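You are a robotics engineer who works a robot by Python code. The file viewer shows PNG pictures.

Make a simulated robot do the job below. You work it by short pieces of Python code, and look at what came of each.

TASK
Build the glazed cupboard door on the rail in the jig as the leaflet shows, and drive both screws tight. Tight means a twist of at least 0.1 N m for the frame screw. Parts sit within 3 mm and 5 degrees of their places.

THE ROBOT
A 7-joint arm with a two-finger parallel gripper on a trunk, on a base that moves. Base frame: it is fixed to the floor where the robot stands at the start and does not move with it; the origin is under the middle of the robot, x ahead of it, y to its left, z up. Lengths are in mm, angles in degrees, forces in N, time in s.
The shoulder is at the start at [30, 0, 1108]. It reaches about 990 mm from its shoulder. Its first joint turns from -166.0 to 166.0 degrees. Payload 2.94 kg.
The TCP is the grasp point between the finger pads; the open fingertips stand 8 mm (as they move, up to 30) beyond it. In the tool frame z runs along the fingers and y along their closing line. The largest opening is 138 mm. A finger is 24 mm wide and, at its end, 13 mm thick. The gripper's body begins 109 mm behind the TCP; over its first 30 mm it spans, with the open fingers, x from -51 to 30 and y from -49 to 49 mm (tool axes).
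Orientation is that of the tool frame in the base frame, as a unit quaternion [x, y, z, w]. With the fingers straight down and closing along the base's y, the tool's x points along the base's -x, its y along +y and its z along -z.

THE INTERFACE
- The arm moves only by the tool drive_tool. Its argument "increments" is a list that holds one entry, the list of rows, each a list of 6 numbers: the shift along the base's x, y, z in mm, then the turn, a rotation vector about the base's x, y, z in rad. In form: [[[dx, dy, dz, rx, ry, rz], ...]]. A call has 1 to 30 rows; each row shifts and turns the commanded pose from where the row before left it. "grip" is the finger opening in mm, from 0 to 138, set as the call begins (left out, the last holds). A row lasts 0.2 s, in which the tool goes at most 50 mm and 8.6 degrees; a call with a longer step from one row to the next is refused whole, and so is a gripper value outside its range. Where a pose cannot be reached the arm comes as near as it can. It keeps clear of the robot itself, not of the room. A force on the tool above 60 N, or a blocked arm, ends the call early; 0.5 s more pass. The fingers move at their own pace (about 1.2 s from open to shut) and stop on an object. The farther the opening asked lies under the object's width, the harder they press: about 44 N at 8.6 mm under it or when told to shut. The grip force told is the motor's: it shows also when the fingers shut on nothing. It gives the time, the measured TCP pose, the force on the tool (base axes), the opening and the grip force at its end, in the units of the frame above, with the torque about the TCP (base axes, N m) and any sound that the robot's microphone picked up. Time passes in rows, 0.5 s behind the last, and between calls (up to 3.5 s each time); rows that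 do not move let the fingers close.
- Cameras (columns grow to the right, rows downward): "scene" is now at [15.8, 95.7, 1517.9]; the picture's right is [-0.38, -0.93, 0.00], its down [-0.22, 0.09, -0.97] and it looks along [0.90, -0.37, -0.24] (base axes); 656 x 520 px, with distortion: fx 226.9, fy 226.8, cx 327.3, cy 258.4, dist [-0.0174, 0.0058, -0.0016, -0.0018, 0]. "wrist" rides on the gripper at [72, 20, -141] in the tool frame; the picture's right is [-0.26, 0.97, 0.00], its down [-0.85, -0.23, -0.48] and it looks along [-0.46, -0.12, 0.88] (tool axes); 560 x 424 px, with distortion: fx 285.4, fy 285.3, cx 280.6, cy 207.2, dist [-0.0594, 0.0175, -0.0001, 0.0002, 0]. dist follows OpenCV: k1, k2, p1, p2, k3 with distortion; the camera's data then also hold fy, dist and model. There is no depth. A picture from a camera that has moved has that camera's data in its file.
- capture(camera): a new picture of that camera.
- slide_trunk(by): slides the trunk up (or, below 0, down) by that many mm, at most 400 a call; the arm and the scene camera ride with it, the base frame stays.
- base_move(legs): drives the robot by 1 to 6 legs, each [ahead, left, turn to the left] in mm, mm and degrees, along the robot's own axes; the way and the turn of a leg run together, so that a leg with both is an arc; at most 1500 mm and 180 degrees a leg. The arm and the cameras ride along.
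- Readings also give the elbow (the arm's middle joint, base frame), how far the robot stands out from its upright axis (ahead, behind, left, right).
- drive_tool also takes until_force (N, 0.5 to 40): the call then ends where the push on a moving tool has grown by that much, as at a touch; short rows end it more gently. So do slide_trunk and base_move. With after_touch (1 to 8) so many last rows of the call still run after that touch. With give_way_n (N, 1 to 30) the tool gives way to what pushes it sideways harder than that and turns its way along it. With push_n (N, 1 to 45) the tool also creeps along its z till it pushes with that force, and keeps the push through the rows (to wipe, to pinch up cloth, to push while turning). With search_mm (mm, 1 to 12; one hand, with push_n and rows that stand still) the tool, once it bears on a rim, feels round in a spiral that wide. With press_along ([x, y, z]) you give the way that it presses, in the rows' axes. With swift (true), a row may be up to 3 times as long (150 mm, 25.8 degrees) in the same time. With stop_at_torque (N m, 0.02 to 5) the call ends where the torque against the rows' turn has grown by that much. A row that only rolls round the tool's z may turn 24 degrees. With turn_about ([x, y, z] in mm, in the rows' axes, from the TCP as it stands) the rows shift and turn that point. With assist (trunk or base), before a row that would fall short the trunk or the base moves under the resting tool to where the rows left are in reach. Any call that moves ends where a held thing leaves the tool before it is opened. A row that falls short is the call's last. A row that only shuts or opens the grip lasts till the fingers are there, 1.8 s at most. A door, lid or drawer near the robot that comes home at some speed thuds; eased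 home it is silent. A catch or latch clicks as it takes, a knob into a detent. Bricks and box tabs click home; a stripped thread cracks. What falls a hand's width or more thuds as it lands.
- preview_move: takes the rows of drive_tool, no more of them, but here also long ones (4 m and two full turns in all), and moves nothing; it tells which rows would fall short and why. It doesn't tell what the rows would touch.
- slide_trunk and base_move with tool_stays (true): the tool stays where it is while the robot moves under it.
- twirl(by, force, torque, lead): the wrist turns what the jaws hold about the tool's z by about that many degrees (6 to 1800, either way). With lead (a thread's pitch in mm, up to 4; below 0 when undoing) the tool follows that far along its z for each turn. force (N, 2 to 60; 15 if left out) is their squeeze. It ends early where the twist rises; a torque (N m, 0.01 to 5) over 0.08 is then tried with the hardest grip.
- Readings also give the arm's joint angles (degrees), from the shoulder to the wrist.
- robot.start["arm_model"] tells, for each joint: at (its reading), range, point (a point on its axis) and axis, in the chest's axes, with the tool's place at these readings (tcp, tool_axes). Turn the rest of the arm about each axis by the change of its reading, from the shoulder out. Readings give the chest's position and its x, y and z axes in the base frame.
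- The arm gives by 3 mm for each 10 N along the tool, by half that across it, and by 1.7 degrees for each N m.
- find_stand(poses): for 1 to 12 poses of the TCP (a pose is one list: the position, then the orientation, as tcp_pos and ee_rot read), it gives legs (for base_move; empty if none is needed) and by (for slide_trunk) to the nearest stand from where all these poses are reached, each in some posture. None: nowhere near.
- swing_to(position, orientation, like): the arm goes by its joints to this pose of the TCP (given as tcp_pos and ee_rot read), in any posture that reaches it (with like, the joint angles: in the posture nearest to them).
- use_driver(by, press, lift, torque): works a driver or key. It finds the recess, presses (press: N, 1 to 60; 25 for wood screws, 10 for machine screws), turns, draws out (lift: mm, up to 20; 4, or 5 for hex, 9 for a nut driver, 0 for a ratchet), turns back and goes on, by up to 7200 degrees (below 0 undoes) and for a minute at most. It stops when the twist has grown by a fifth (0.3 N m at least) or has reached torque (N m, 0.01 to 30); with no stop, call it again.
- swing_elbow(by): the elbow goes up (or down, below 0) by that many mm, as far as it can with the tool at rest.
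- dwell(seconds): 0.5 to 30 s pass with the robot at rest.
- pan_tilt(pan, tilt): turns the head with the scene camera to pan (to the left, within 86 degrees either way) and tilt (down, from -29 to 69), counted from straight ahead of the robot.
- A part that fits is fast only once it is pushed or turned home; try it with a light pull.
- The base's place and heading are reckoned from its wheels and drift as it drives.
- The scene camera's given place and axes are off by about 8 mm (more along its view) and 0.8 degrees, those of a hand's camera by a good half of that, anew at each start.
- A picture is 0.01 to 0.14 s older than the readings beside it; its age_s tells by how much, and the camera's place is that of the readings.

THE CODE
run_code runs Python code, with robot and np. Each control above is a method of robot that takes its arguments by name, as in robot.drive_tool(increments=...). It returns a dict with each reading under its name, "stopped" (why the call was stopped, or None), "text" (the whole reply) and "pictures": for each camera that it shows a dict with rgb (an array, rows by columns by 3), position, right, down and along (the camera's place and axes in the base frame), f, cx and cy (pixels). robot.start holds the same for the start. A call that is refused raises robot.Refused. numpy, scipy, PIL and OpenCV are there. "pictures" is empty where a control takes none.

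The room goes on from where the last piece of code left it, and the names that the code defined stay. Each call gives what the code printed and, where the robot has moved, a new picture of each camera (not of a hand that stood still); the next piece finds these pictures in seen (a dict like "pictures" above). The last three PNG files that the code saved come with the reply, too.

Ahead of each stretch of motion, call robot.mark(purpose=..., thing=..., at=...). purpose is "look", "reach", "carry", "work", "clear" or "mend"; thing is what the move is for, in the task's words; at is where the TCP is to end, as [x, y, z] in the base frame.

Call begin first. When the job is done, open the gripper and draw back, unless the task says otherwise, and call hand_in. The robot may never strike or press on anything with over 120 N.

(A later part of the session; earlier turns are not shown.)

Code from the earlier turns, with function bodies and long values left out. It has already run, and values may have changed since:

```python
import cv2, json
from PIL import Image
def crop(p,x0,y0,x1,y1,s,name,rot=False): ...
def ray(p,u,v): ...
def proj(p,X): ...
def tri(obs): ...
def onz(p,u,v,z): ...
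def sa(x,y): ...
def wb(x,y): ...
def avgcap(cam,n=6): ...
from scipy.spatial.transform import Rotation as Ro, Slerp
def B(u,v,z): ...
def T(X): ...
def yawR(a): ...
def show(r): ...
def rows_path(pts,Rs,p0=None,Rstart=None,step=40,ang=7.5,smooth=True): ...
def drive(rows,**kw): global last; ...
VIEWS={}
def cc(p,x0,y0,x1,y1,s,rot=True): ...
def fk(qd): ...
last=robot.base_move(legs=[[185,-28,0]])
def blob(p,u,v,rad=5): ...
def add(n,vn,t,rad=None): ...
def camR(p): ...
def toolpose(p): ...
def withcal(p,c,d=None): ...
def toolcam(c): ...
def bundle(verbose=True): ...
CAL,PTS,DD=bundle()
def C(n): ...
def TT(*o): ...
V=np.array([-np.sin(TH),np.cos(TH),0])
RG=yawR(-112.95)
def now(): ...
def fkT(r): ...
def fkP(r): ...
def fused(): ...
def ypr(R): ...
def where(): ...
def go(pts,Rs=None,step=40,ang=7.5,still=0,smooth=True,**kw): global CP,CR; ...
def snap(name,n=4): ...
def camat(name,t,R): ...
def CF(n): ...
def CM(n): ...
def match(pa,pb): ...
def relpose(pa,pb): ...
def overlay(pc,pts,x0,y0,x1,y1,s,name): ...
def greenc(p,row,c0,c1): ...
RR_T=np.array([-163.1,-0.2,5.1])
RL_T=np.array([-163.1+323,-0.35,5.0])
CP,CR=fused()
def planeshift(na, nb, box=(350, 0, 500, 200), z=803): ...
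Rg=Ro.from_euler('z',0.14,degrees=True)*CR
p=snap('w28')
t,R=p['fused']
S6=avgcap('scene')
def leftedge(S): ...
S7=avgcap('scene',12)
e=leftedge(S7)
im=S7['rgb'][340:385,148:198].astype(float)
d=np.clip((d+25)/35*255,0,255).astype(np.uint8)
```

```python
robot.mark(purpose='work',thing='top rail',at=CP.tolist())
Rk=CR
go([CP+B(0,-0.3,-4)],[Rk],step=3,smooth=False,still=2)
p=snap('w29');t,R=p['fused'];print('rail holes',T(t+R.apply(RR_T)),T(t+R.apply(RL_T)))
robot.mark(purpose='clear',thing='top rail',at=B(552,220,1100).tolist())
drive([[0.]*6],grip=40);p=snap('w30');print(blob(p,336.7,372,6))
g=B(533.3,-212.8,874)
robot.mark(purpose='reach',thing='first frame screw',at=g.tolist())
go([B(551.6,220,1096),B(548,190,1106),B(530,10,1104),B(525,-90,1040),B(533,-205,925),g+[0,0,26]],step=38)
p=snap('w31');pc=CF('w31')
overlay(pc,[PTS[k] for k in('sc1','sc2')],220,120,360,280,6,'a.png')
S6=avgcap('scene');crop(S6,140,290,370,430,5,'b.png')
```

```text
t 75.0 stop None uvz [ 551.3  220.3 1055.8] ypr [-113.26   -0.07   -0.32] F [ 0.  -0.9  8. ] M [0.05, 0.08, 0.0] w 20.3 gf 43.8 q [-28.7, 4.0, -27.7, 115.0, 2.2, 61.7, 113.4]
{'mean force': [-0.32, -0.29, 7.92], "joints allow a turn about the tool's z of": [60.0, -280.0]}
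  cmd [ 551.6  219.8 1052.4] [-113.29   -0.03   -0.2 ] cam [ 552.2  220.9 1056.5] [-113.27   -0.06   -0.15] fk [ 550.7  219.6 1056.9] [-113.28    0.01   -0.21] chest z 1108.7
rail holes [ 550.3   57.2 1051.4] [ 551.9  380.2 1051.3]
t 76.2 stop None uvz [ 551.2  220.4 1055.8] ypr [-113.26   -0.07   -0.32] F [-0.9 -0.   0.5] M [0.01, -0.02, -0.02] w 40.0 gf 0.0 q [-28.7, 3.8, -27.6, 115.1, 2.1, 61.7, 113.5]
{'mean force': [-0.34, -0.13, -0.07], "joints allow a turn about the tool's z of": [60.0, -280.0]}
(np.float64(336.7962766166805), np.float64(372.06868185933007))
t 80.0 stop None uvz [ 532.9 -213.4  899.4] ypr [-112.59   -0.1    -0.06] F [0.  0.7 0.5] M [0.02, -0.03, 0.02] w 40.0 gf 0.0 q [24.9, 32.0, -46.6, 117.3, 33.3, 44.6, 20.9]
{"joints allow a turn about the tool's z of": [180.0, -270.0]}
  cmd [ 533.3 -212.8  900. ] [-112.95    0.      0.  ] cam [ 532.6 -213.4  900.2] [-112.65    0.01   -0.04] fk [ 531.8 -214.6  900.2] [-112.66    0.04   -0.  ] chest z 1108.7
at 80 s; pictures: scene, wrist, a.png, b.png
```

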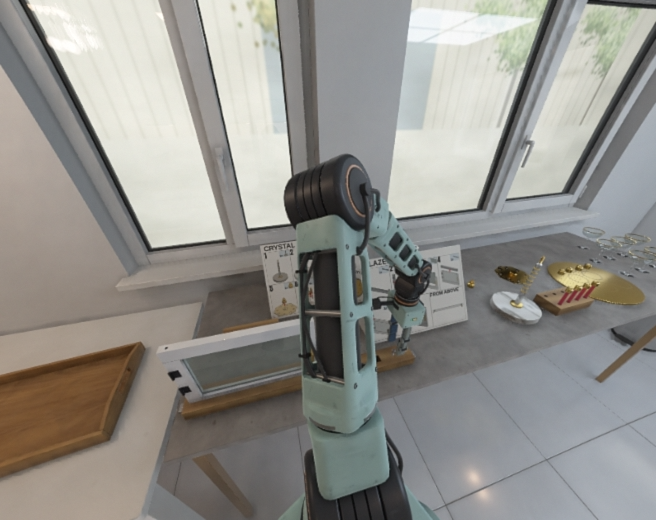

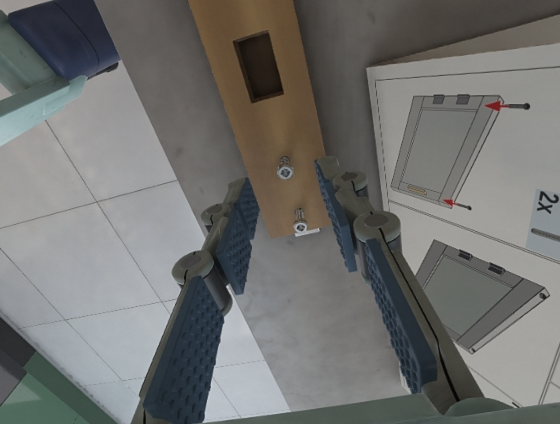

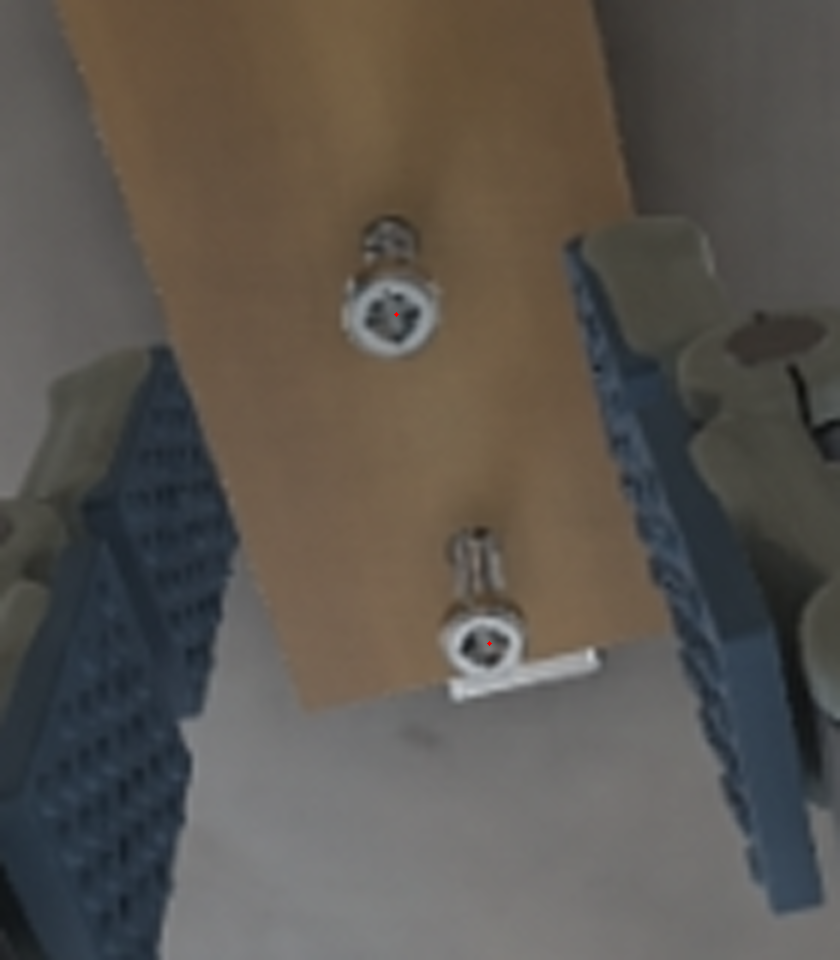

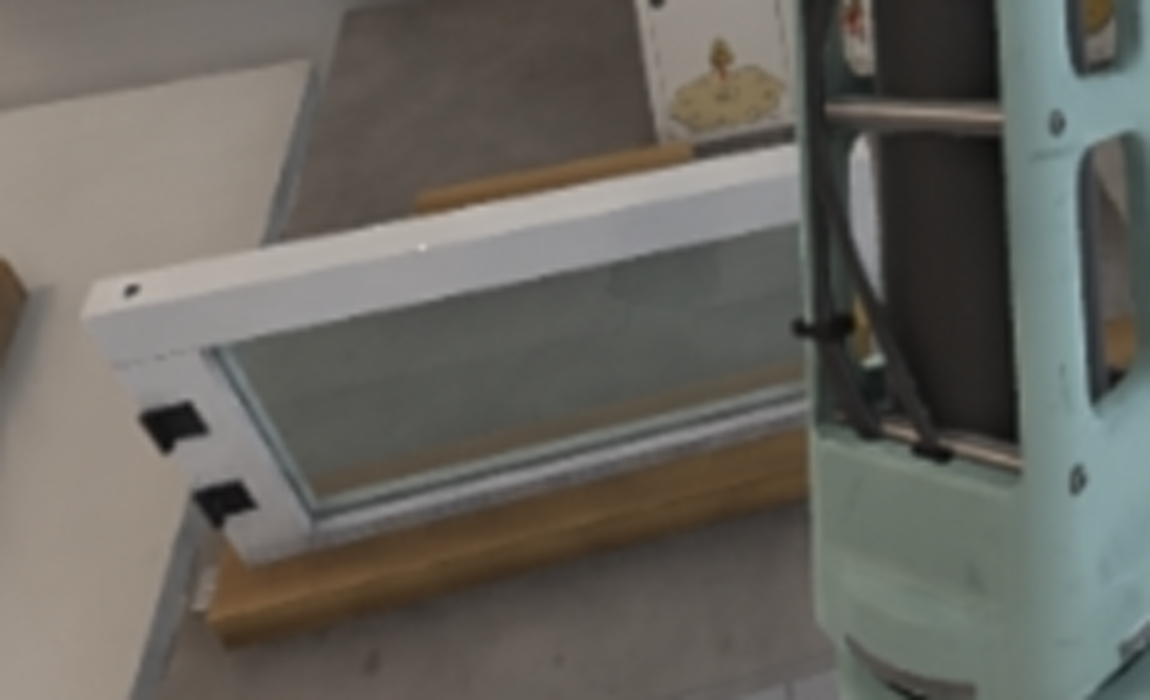

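```python
pc=CF('w31');f=cc(pc,220,120,360,280,6,False);t,R=VIEWS['w31']['fused']
print('tcp',T(t),'sc1',T(onz(*f(392,318),853)),'sc2',T(onz(*f(484,645),853)),'holes',T(onz(*f(390,240),829.5)),T(onz(*f(475,548),829.5)),'dia',T(onz(*f(343,318),851)),T(onz(*f(440,305),851)))
print(TT(f(392,318),(C('w2'),215.24,140.1),(C('w1'),306,212.86),(C('w0'),259.81,246.31)))
tc=toolcam(CAL)
def padpt(u,v,y):
    o,d=ray(tc,u,v);return (o+d*(y-o[1])/d[1]).round(1)
def padx(u,v,x):
    o,d=ray(tc,u,v);return (o+d*(x-o[0])/d[0]).round(1)
print('w40',padpt(*f(172,346)[1:],-20),padx(*f(172,346)[1:],11.6),padx(*f(242,540)[1:],-11.6),padx(*f(563,246)[1:],11.6))
crop(VIEWS['w18'],240,150,330,240,10,'a.png')
crop(VIEWS['w25'],230,145,330,245,9,'b.png')
```

```text
tcp [ 532.4 -213.8  899.9] sc1 [ 532.7 -213.3  853. ] sc2 [ 532.7 -258.   853. ] holes [ 532.9 -212.4  829.5] [ 532.9 -257.6  829.5] dia [ 527.1 -212.6  851. ] [ 538.1 -213.9  851. ]
(array([ 533. , -212.6,  854.3]), [0.2, 0.6, 0.4, 0.2])
w40 [ 11.  -20.   27.7] [ 11.6 -19.7  26.2] [-11.6 -19.7  26.7] [11.6 20.  25.9]
at 80 s; pictures: a.png, b.png
```

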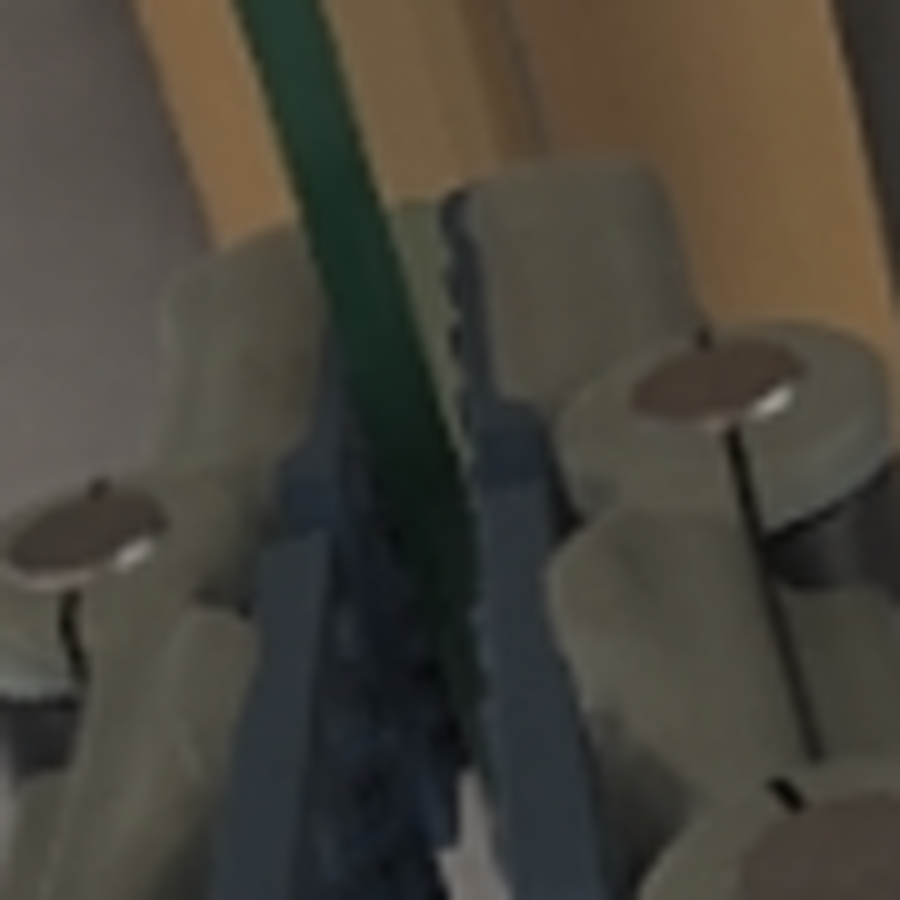

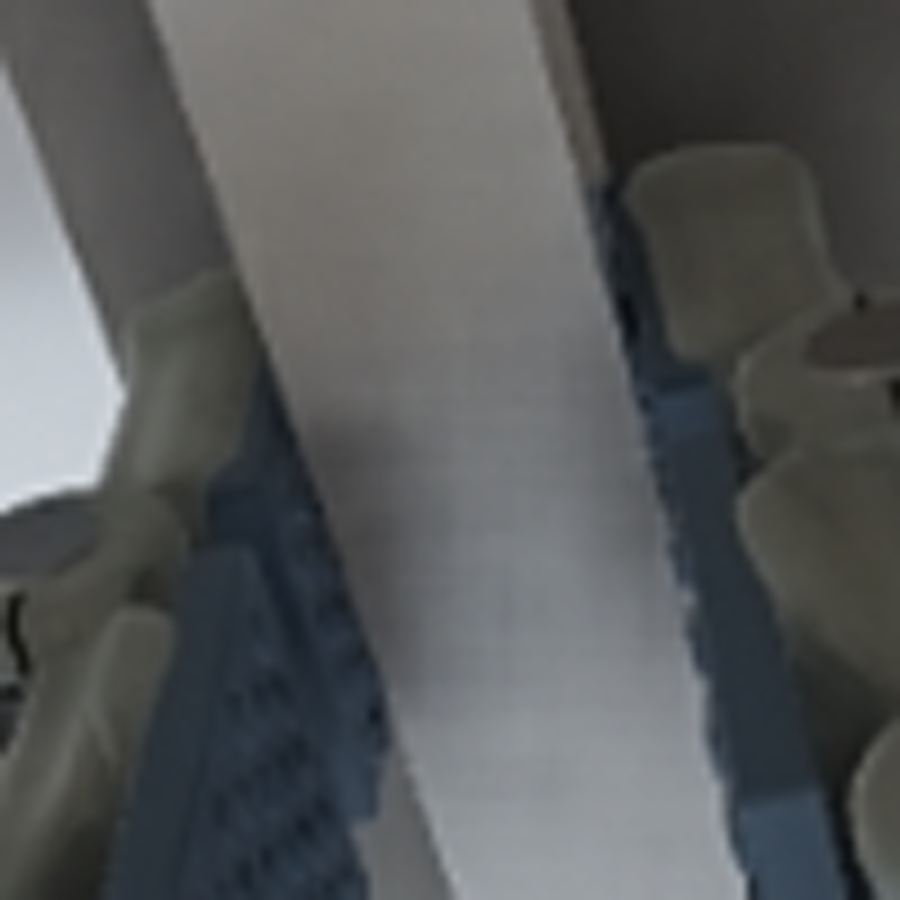

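```python
z20=padx(230+586/9-.5,145+190/9-.5,11.6);z4=padx(240+44-.5,150+19.8-.5,11.6);print(z20,z4)
TIP=float(np.interp(11,[4,20],[z4[2],z20[2]]));print(TIP)
CP,CR=fused()
g=B(532.8,-213.0,853.3-6.5+TIP)
go([g],step=10,grip=22)
p=snap('w32');crop(p,240,140,330,230,10,'a.png')
pc=CF('w32');print(proj(pc,B(532.8,-213.0,853.3)))
```

```text
[11.6  8.8 25.6] [11.6  2.1 24.3]
24.868750000000002
t 81.3 stop None uvz [ 534.4 -213.2  871.1] ypr [-112.75    0.      0.  ] F [ 0.  -0.3  0. ] M [0.03, 0.02, 0.0] w 22.1 gf 0.1 q [27.3, 34.9, -43.3, 117.9, 36.6, 41.2, 18.6]
{"joints allow a turn about the tool's z of": [180.0, -280.0]}
  cmd [ 532.8 -213.   871.7] [-112.95    0.      0.  ] cam [ 535.3 -211.7  871.6] [-112.75    0.05   -0.05] fk [ 533.6 -213.6  872.7] [-112.65   -0.04    0.07] chest z 1108.7
[[282.65519693 192.82196853]]
at 81 s; pictures: scene, wrist, a.png
```

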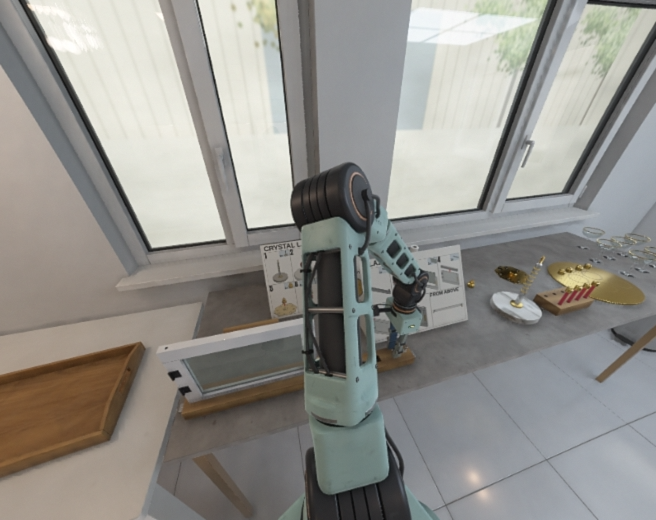

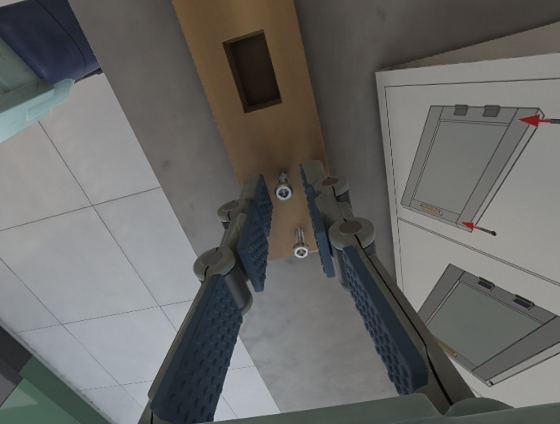

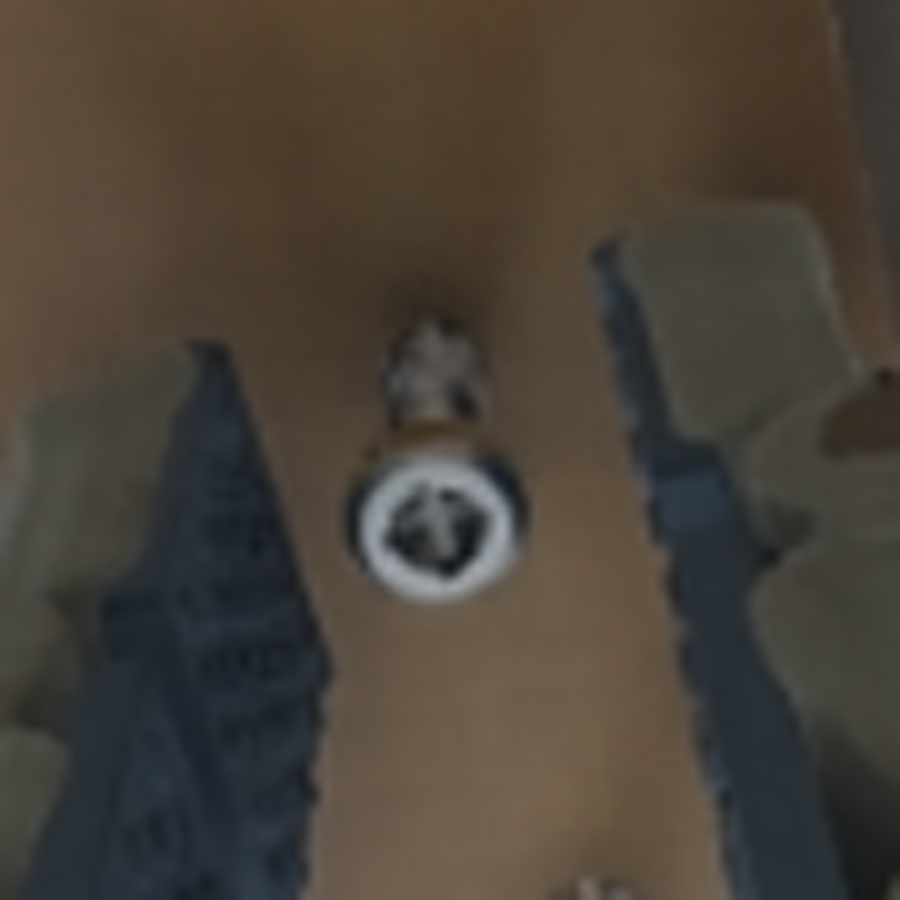

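```python
go([CP+B(-1.1,0,0)],step=10,still=3,grip=0)
p=snap('w33');crop(p,240,140,330,230,10,'a.png')
if 8<last['grip_width']<13:
    robot.mark(purpose='carry',thing='first frame screw',at=B(552,379.3,1080).tolist())
    p0=CP.copy();e=B(552,366,1128)
    rows=rows_path([p0+[0,0,33]],[CR],CP,CR,step=11,smooth=False)+rows_path([B(533,-205,950),B(538,-90,1100),B(545,0,1142),B(552,320,1142),e],[RG]*5,p0+[0,0,33],CR,step=38)
    drive(rows+[[0.]*6]);CP,CR=e,RG;where()
    p=snap('w34');crop(p,230,100,330,220,9,'b.png')
    S6=avgcap('scene');crop(S6,110,280,220,390,8,'c.png')
```

```text
t 82.2 stop None uvz [ 533.1 -213.7  872. ] ypr [-113.16    0.      0.  ] F [-1.  -0.2  0.1] M [0.01, -0.01, 0.0] w 10.8 gf 43.7 q [27.2, 34.8, -43.5, 118.2, 36.7, 41.1, 18.9]
{'mean force': [0.04, 0.0, -0.31], "joints allow a turn about the tool's z of": [180.0, -280.0]}
  cmd [ 531.7 -213.   871.7] [-112.95    0.      0.  ] cam [ 533.4 -212.3  872. ] [-113.23   -0.06   -0.03] fk [ 531.7 -213.3  872.8] [-113.21   -0.05    0.06] chest z 1108.7
t 87.5 stop None uvz [ 553.3  366.5 1129. ] ypr [-113.1     0.1     0.06] F [-0.8  0.1  0.3] M [0.0, 0.0, -0.03] w 10.8 gf 44.5 q [-38.4, 13.8, -23.5, 91.0, 5.6, 76.3, 127.4]
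{"joints allow a turn about the tool's z of": [50.0, -310.0]}
  cmd [ 552.  366. 1128.] [-112.95    0.      0.  ] cam [ 551.3  367.8 1128.6] [-113.12   -0.      0.04] fk [ 551.   367.1 1130.1] [-113.11    0.05    0.07] chest z 1109.2
at 88 s; pictures: scene, wrist, a.png, b.png, c.png
```

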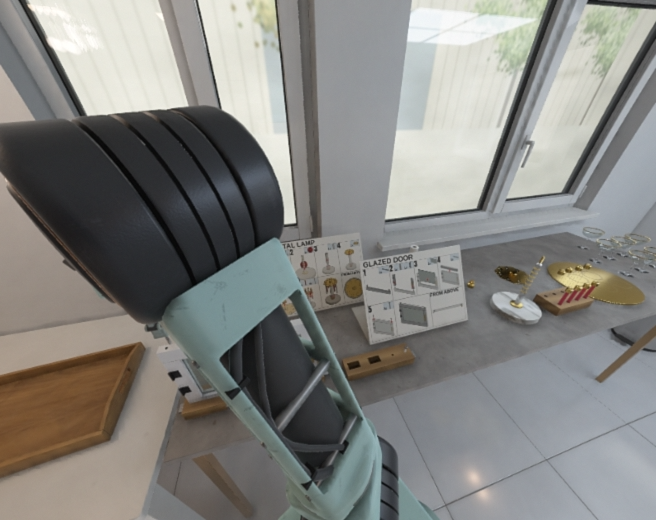

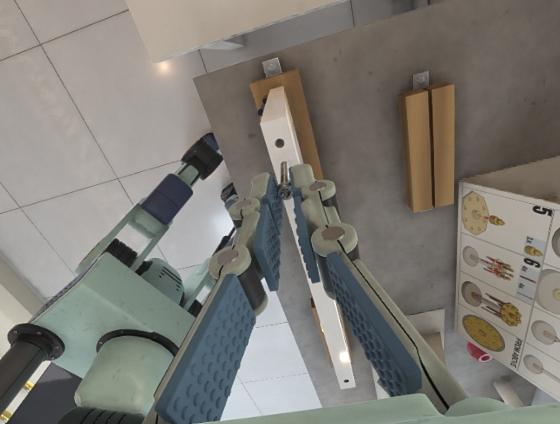

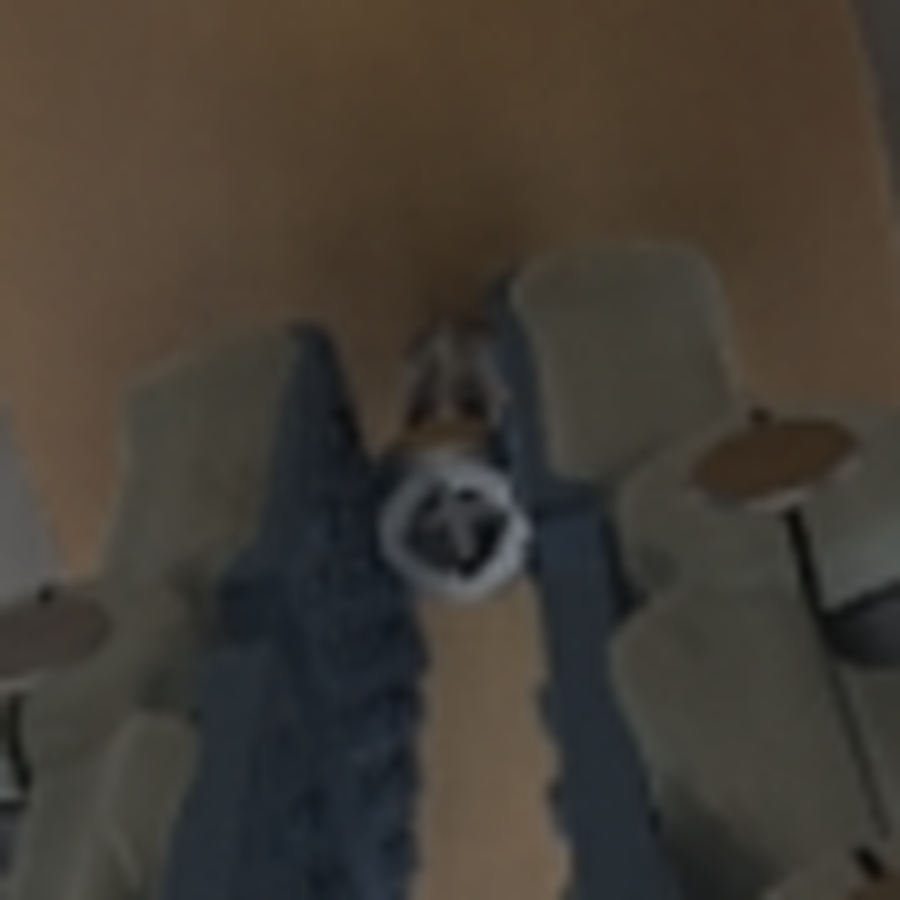

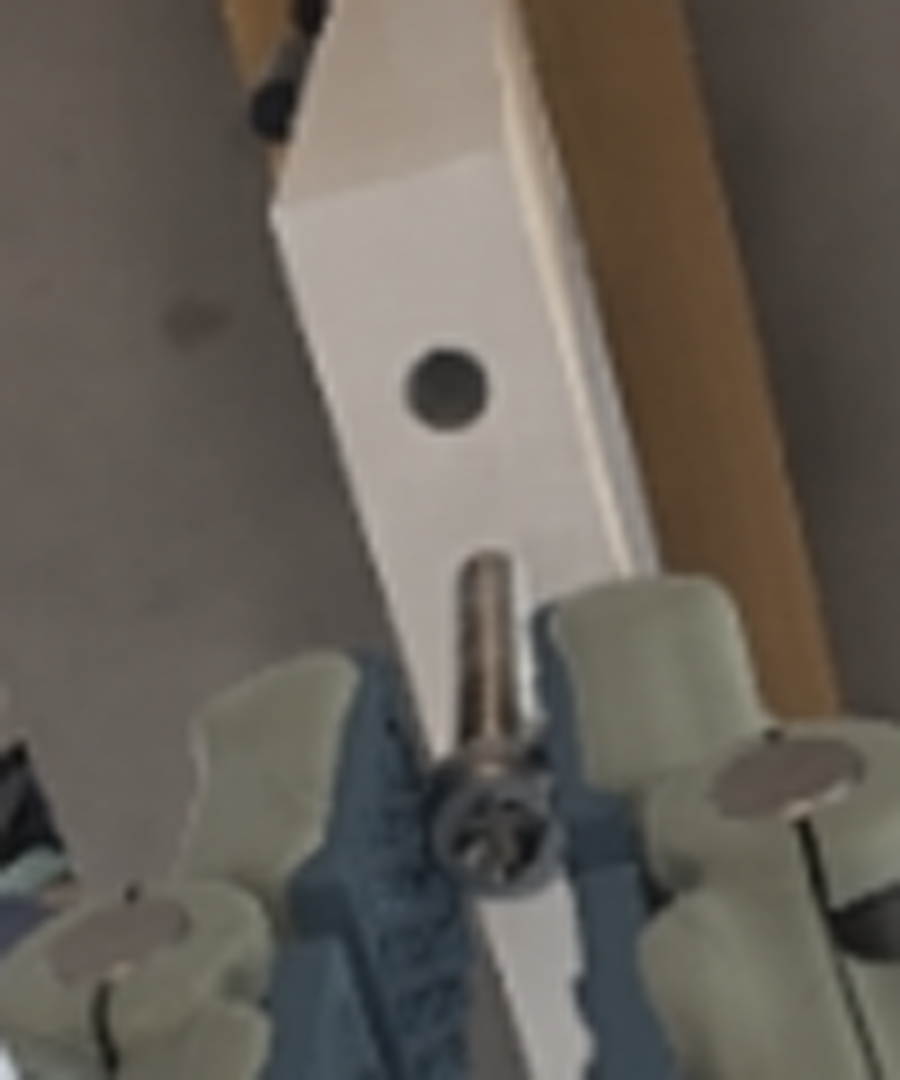

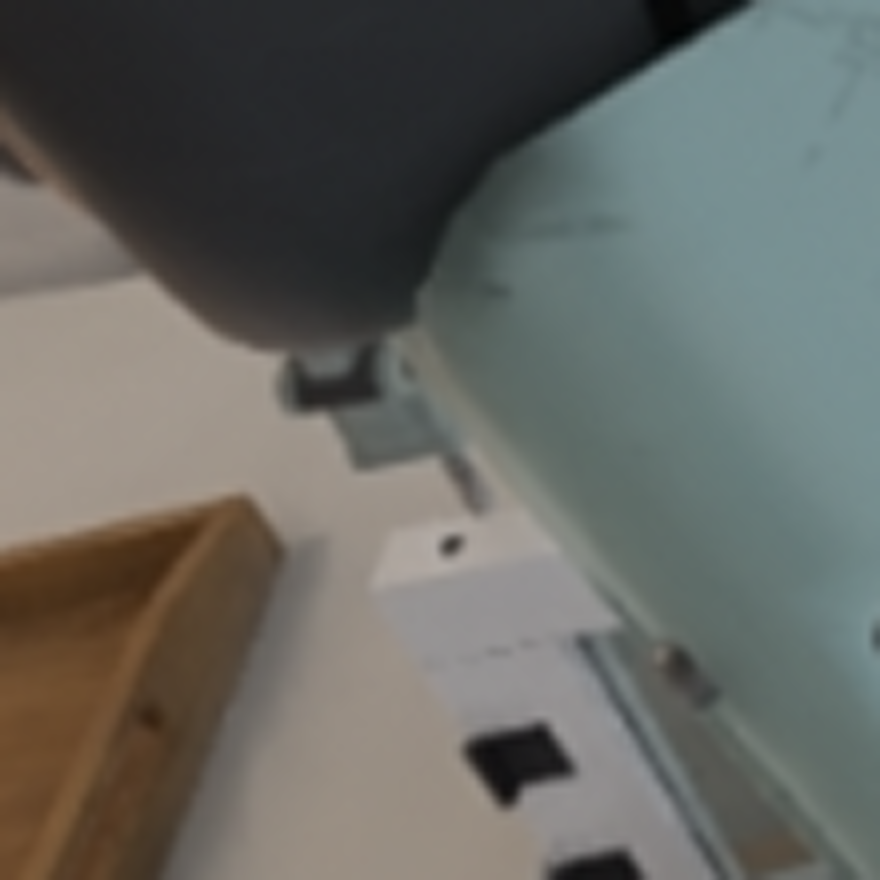

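```python
pc=CF('w34');t,R=VIEWS['w34']['fused'];f=cc(pc,230,100,330,220,9,False)
def padz(u,v,z):
    o,d=ray(tc,u,v);return (o+d*(z-o[2])/d[2]).round(1)
print('head',padz(*f(495,838)[1:],19),'tip',[padz(*f(486,572)[1:],z) for z in (58,62,66,70)])
h=blob(pc,*f(447,389)[1:],7);HL=onz(pc,*h,1051.3);print('tcp',T(t),'hole',T(HL),'right hole',T(onz(pc,*blob(pc,347,381,4),1051.3)))
s=cc(S6,110,280,220,390,8,False);off=np.array(s(452,545)[1:])-proj(S6,HL)[0]
for z in (58,62,66,70): print(z,(proj(S6,t+R.apply(padz(*f(486,572)[1:],z)))[0]+off-[110,280]+.5)*8)
print('finger',(proj(S6,[t+R.apply([x,-5.4-13,25]) for x in(12,-12)])+off-[110,280]+.5)*8)
```

```text
head [-0.6 -0.6 19. ] tip [array([ 3.4,  0.2, 58. ]), array([ 1.9, -0.2, 62. ]), array([ 0.5, -0.5, 66. ]), array([-0.9, -0.9, 70. ])]
tcp [ 551.9  367.1 1129.2] hole [ 551.5  379.8 1051.3] right hole [ 550.7   56.7 1051.3]
58 [462.56240671 489.90333974]
62 [473.82610943 499.36983722]
66 [484.70158656 508.53534315]
70 [495.37232699 517.91444281]
finger [[351.34591385 471.87678801]
 [456.76974598 452.42233141]]
at 88 s; pictures: none, as the robot has not moved
```

```python
TIP_T=padz(*f(486,572)[1:],66.5)
CP,CR=fused();Rk=CR
go([HL+[0,0,3.5]-CR.apply(TIP_T)],[Rk],step=8,still=1)
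p=snap('w35');crop(p,250,130,320,210,12,'a.png')
pc=CF('w35');t,R=p['fused'];print('tip',T(t+R.apply(TIP_T)),(proj(pc,HL)-[250,130]+.5)*12)
```

```text
t 88.8 stop None uvz [ 554.2  378.9 1121.5] ypr [-113.26   -0.16    0.03] F [-0.1 -0.5 -0.9] M [0.01, 0.01, 0.0] w 10.8 gf 43.5 q [-38.6, 15.5, -23.1, 90.3, 6.2, 75.4, 128.0]
{"joints allow a turn about the tool's z of": [50.0, -310.0]}
  cmd [ 552.   379.3 1121.3] [-113.11    0.05    0.06] cam [ 553.7  379.4 1120.1] [-113.23    0.03    0.06] fk [ 552.6  378.7 1120.9] [-113.19    0.04    0.07] chest z 1109.2
tip [ 553.   379.4 1054.3] [[382.29179489 386.14135624]]
at 89 s; pictures: scene, wrist, a.png
```

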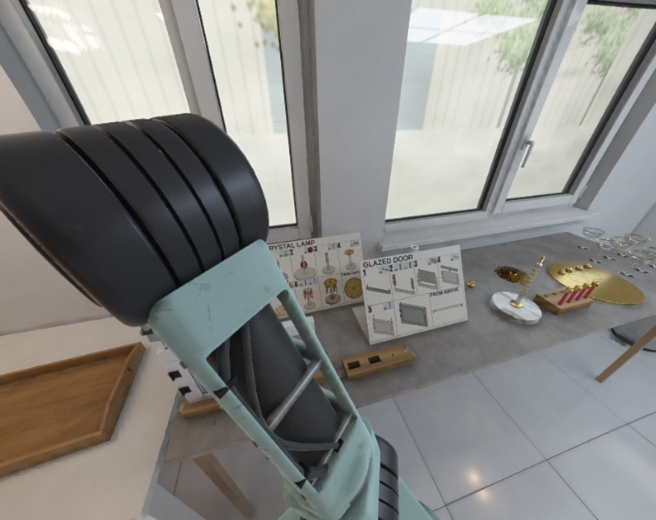

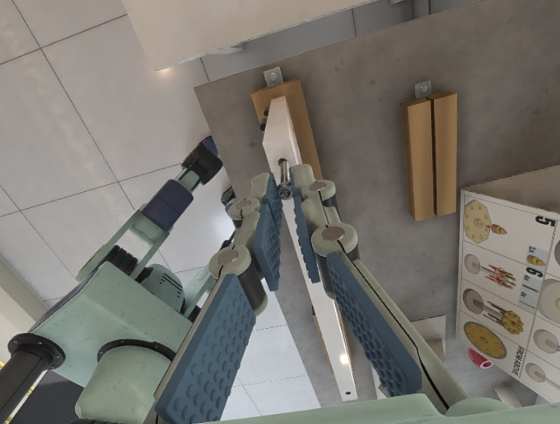

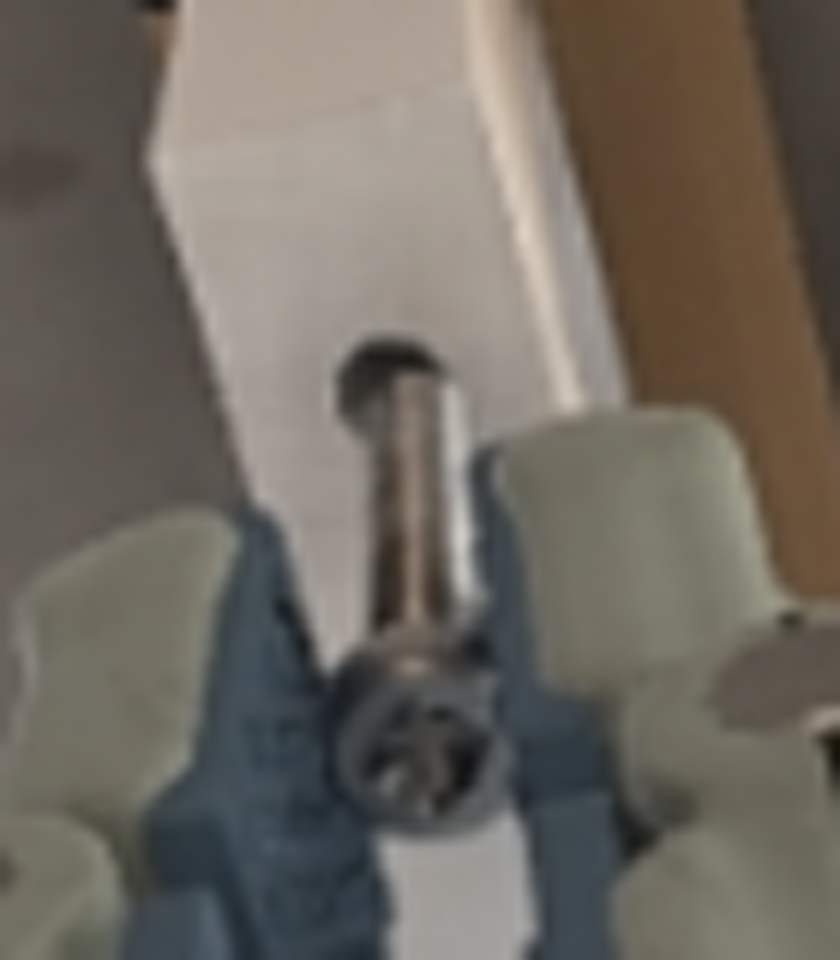

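```python
f=cc(pc,250,130,320,210,12,False)
TIP_T=padz(*f(419,412)[1:],66.5);print(TIP_T)
hh=onz(*f(393,396),1051.3);d=T(hh-(t+R.apply(TIP_T)));print(T(hh),d)
go([CP+B(d[0],d[1],-1),CP+B(d[0],d[1],-12)],[Rk,Rk],step=2.2,smooth=False,until_force=3)
p=snap('w36');crop(p,250,130,320,210,12,'a.png')
if not last['stopped']:
    go([CP+B(0,0,-31)],[Rk],step=4,smooth=False,until_force=3)
    p=snap('w37');crop(p,250,130,320,210,12,'b.png')
```

```text
[-0.4 -0.1 66.5]
[ 551.9  378.9 1051.3] [-1.5  0.3 -3. ]
t 90.5 stop None uvz [ 551.7  379.4 1108.2] ypr [-113.26   -0.16    0.03] F [ 0.1  0.2 -0.8] M [0.0, 0.04, 0.0] w 10.8 gf 43.4 q [-38.7, 15.8, -22.9, 91.8, 6.3, 73.7, 128.1]
{"joints allow a turn about the tool's z of": [50.0, -310.0]}
  cmd [ 550.5  379.6 1109.3] [-113.11    0.05    0.06] cam [ 551.9  380.8 1108.6] [-113.24   -0.07   -0.03] fk [ 551.   379.5 1109.4] [-113.19   -0.03    0.01] chest z 1109.2
t 92.9 stop stopped in row 8: the force on the tool changed by as much as was asked; the commanded pose now lies on the row's line, as far along as the tool got uvz [ 550.6  379.4 1079. ] ypr [-113.26   -0.16    0.03] F [0.2 0.7 0. ] M [0.04, 0.01, -0.04] w 10.8 gf 43.9 q [-38.6, 16.8, -22.6, 95.4, 6.8, 69.2, 127.7]
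{"joints allow a turn about the tool's z of": [50.0, -310.0], 'stopped in row 8': "the force on the tool changed by as much as was asked; the commanded pose now lies on the row's line, as far along as the tool got"}
  cmd [ 550.6  379.8 1079.7] [-113.19   -0.08    0.02] cam [ 551.3  380.4 1080.3] [-113.17   -0.05    0.03] fk [ 549.9  379.5 1079.9] [-113.15   -0.03   -0.02] chest z 1109.1
at 93 s; pictures: scene, wrist, a.png, b.png
```

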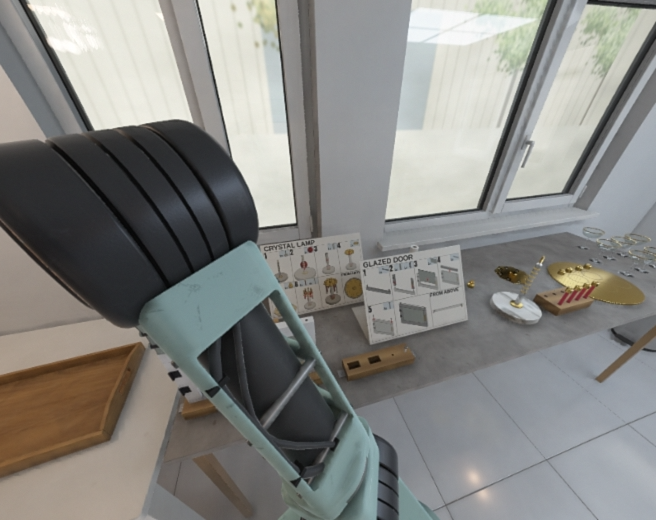

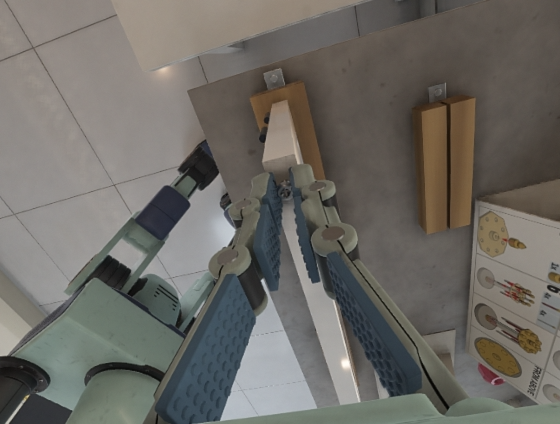

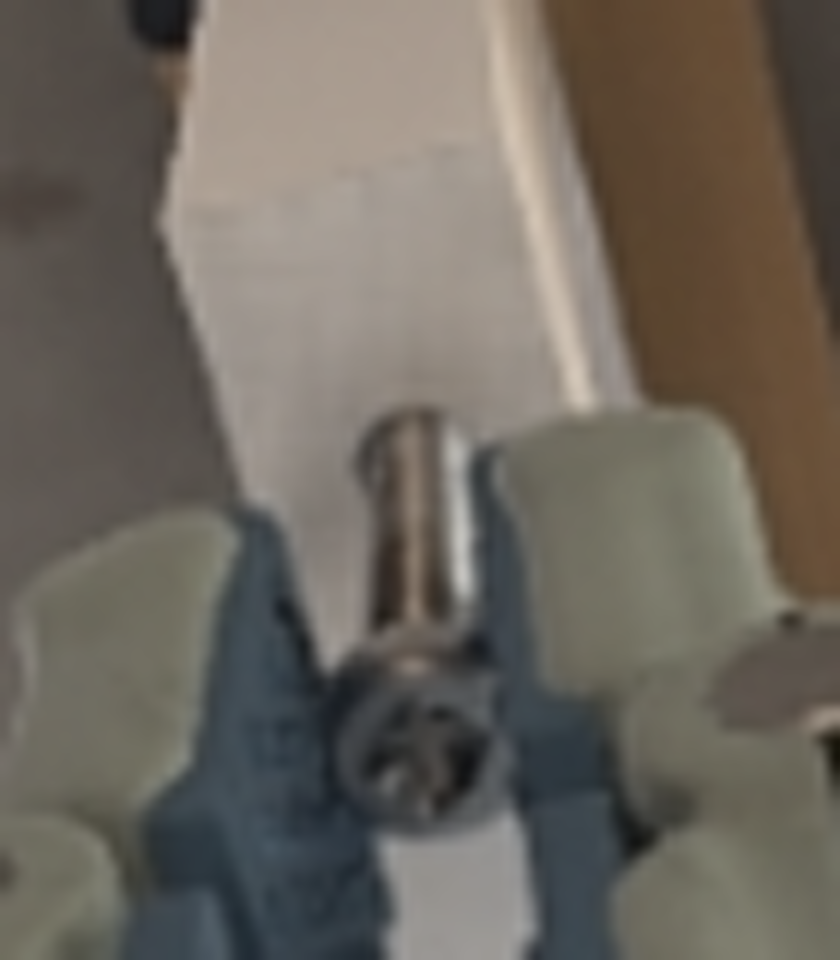

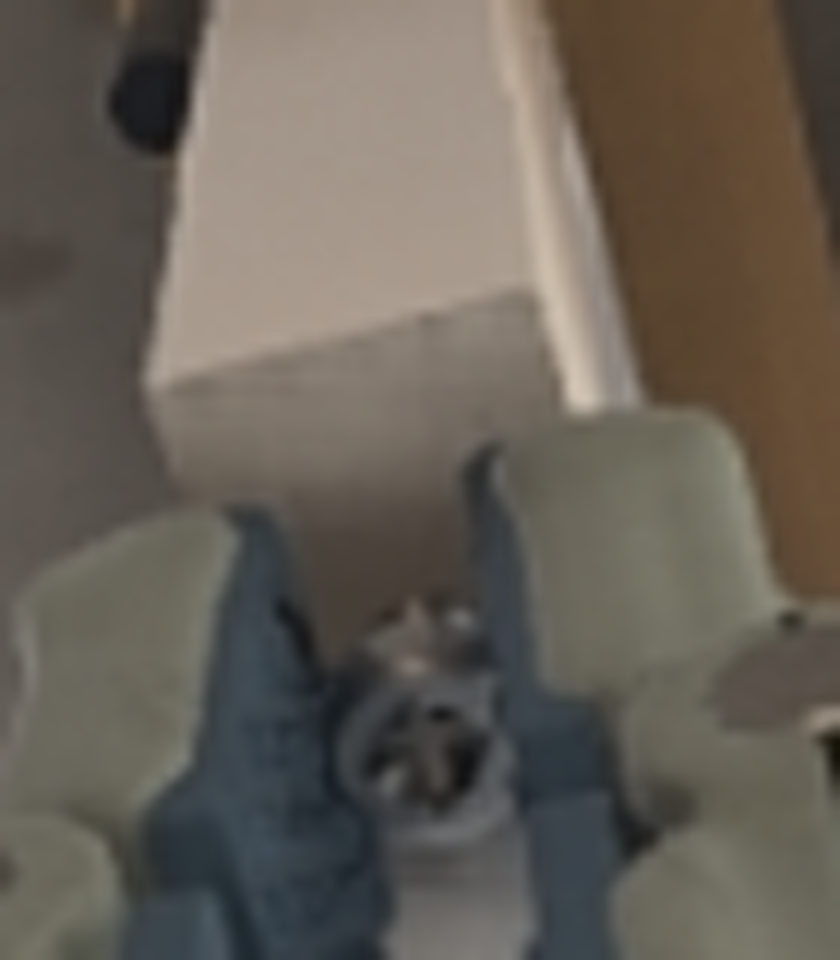

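```python
robot.mark(purpose='work',thing='first frame screw',at=(CP+[0,0,-2]).tolist())
last=robot.twirl(by=720,force=20,lead=0.5);print(last['text']);CP,CR=fused();where()
p=snap('w38');crop(p,250,130,320,210,12,'a.png')
```

```text
time: 121.1
tcp_pos: [655.4, 134.6, 1080.9]
ee_rot: [0.835, 0.549, -0.007, -0.001]
wrist_force: [0.3, -1.2, 0.4]
mean force: [0.08, -0.3, -0.04]
torque: [0.0, 0.01, 0.01]
grip_width: 16.5
grasp_force: 0.0
joint angles: [-31.2, 16.9, -13.7, 94.1, 4.2, 70.4, 130.0]
elbow: [332.9, 35.7, 1441.5]
trunk travel left (down, up): [-329.0, 125.0]
robot x, y, heading: [184.7, -26.2, 0.0]
stands out: [544.0, 283.0, 283.0, 283.0]
chest position: [184.3, -28.0, 1109.2]
chest axes: [[1.0, 0.0021, 0.0001], [-0.0021, 1.0, 0.0], [-0.0001, 0.0, 1.0]]
head pan, tilt: [-38.3, 32.4]
fingers rolled: 720.0
strokes: 5
  cmd [ 551.5  380.  1081.3] [-113.33   -0.58   -0.62] cam [ 552.3  380.4 1081.3] [-113.34   -0.55   -0.64] fk [ 551.2  380.  1081.6] [-113.29   -0.57   -0.67] chest z 1109.2
at 121 s; pictures: scene, wrist, a.png
```

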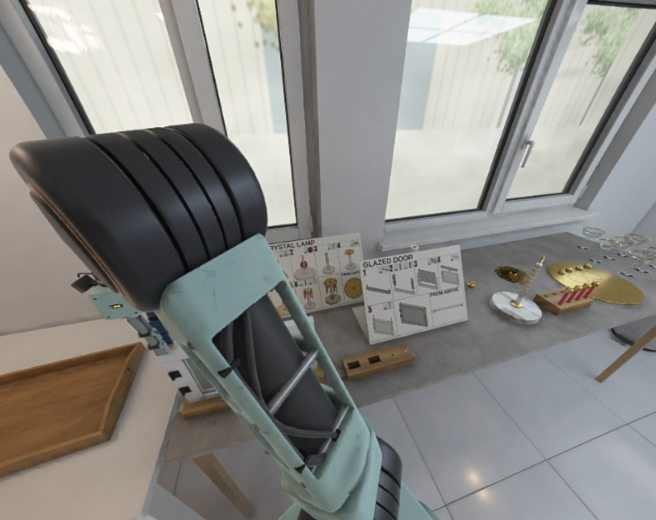

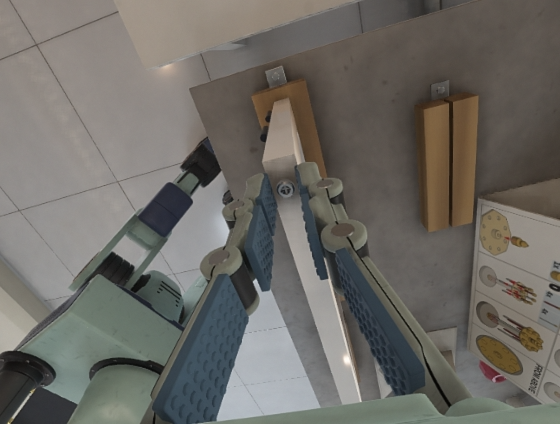

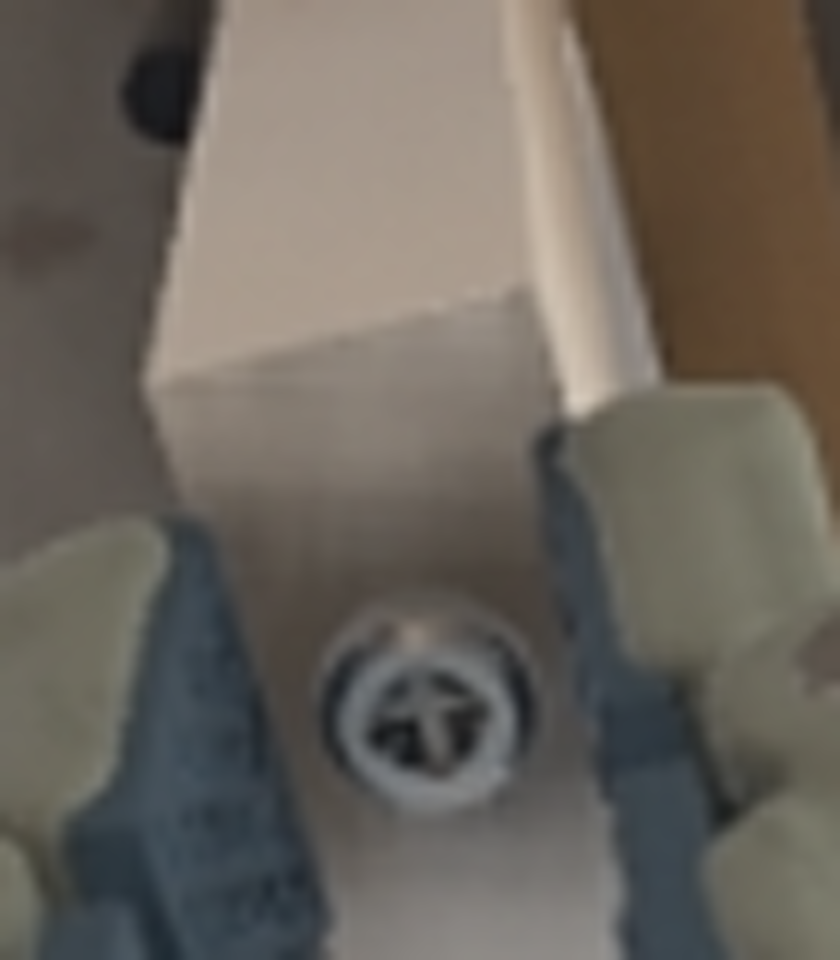

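```python
def headheight(name,c1,c2,hd,sgn=1,box=(250,130,320,210,12)):
    pc=CF(name);f=cc(pc,*box,False);t,R=VIEWS[name]['fused']
    a,b=onz(*f(*c1),1051.3),onz(*f(*c2),1051.3);hole=(a+b)/2-sgn*EH*V
    o,d=ray(*f(*hd));X=o+d*((hole-o)@V)/(d@V)
    print(name,'corners',T(a),T(b),'hole',T(hole),'head',T(X),'above rail',round(X[2]-1051.3,1),'in tool',R.inv().apply(X-t).round(1))
f=cc(CF('w34'),230,100,330,220,9,False);a,b=onz(*f(272,210),1051.3),onz(*f(500,149),1051.3);EH=((a+b)/2-HL)@V;print(T(a),T(b),EH)
headheight('w37',(146,392),(528,289),(421,762))
headheight('w38',(146,388),(524,286),(430,725))
```

```text
[ 541.9  397.8 1051.3] [ 560.8  397.4 1051.3] 17.818912809668998
w37 corners [ 541.2  397.5 1051.3] [ 560.6  397.5 1051.3] hole [ 550.9  379.7 1051.3] head [ 550.2  379.7 1062.5] above rail 11.2 in tool [-0.  -0.4 17.2]
w38 corners [ 541.6  397.2 1051.3] [ 560.9  397.3 1051.3] hole [ 551.2  379.4 1051.3] head [ 551.3  379.4 1059.5] above rail 8.2 in tool [-0.3  0.  21.8]
at 121 s; pictures: none, as the robot has not moved
```

```python
last=robot.twirl(by=1800,force=20,lead=1.0,torque=0.2);print(last['text']);CP,CR=fused();where()
p=snap('w39');crop(p,250,130,320,210,12,'a.png')
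```

```text
time: 167.0
tcp_pos: [655.9, 133.7, 1081.1]
ee_rot: [0.193, 0.981, -0.001, -0.005]
wrist_force: [-0.2, -0.2, 0.0]
mean force: [-0.04, -0.03, 0.4]
torque: [-0.02, -0.03, 0.04]
grip_width: 17.3
grasp_force: 0.0
joint angles: [-18.5, 16.3, 1.7, 94.4, -0.3, 69.8, 42.7]
elbow: [344.0, 19.3, 1445.3]
trunk travel left (down, up): [-329.0, 125.0]
robot x, y, heading: [184.7, -26.2, 0.0]
stands out: [527.0, 283.0, 283.0, 283.0]
chest position: [184.3, -28.0, 1109.2]
chest axes: [[1.0, 0.0021, 0.0001], [-0.0021, 1.0, 0.0001], [-0.0001, -0.0001, 1.0]]
head pan, tilt: [-38.3, 32.4]
fingers rolled: 768.0
strokes: 8
stopped: the twist at the wrist rose to the torque asked for
  cmd [ 552.5  379.1 1081.6] [-22.3    0.52  -0.17] cam [ 553.3  379.2 1082. ] [-22.3    0.52  -0.11] fk [ 552.3  379.4 1081.6] [-22.35   0.49  -0.17] chest z 1109.2
at 167 s; pictures: scene, wrist, a.png
```

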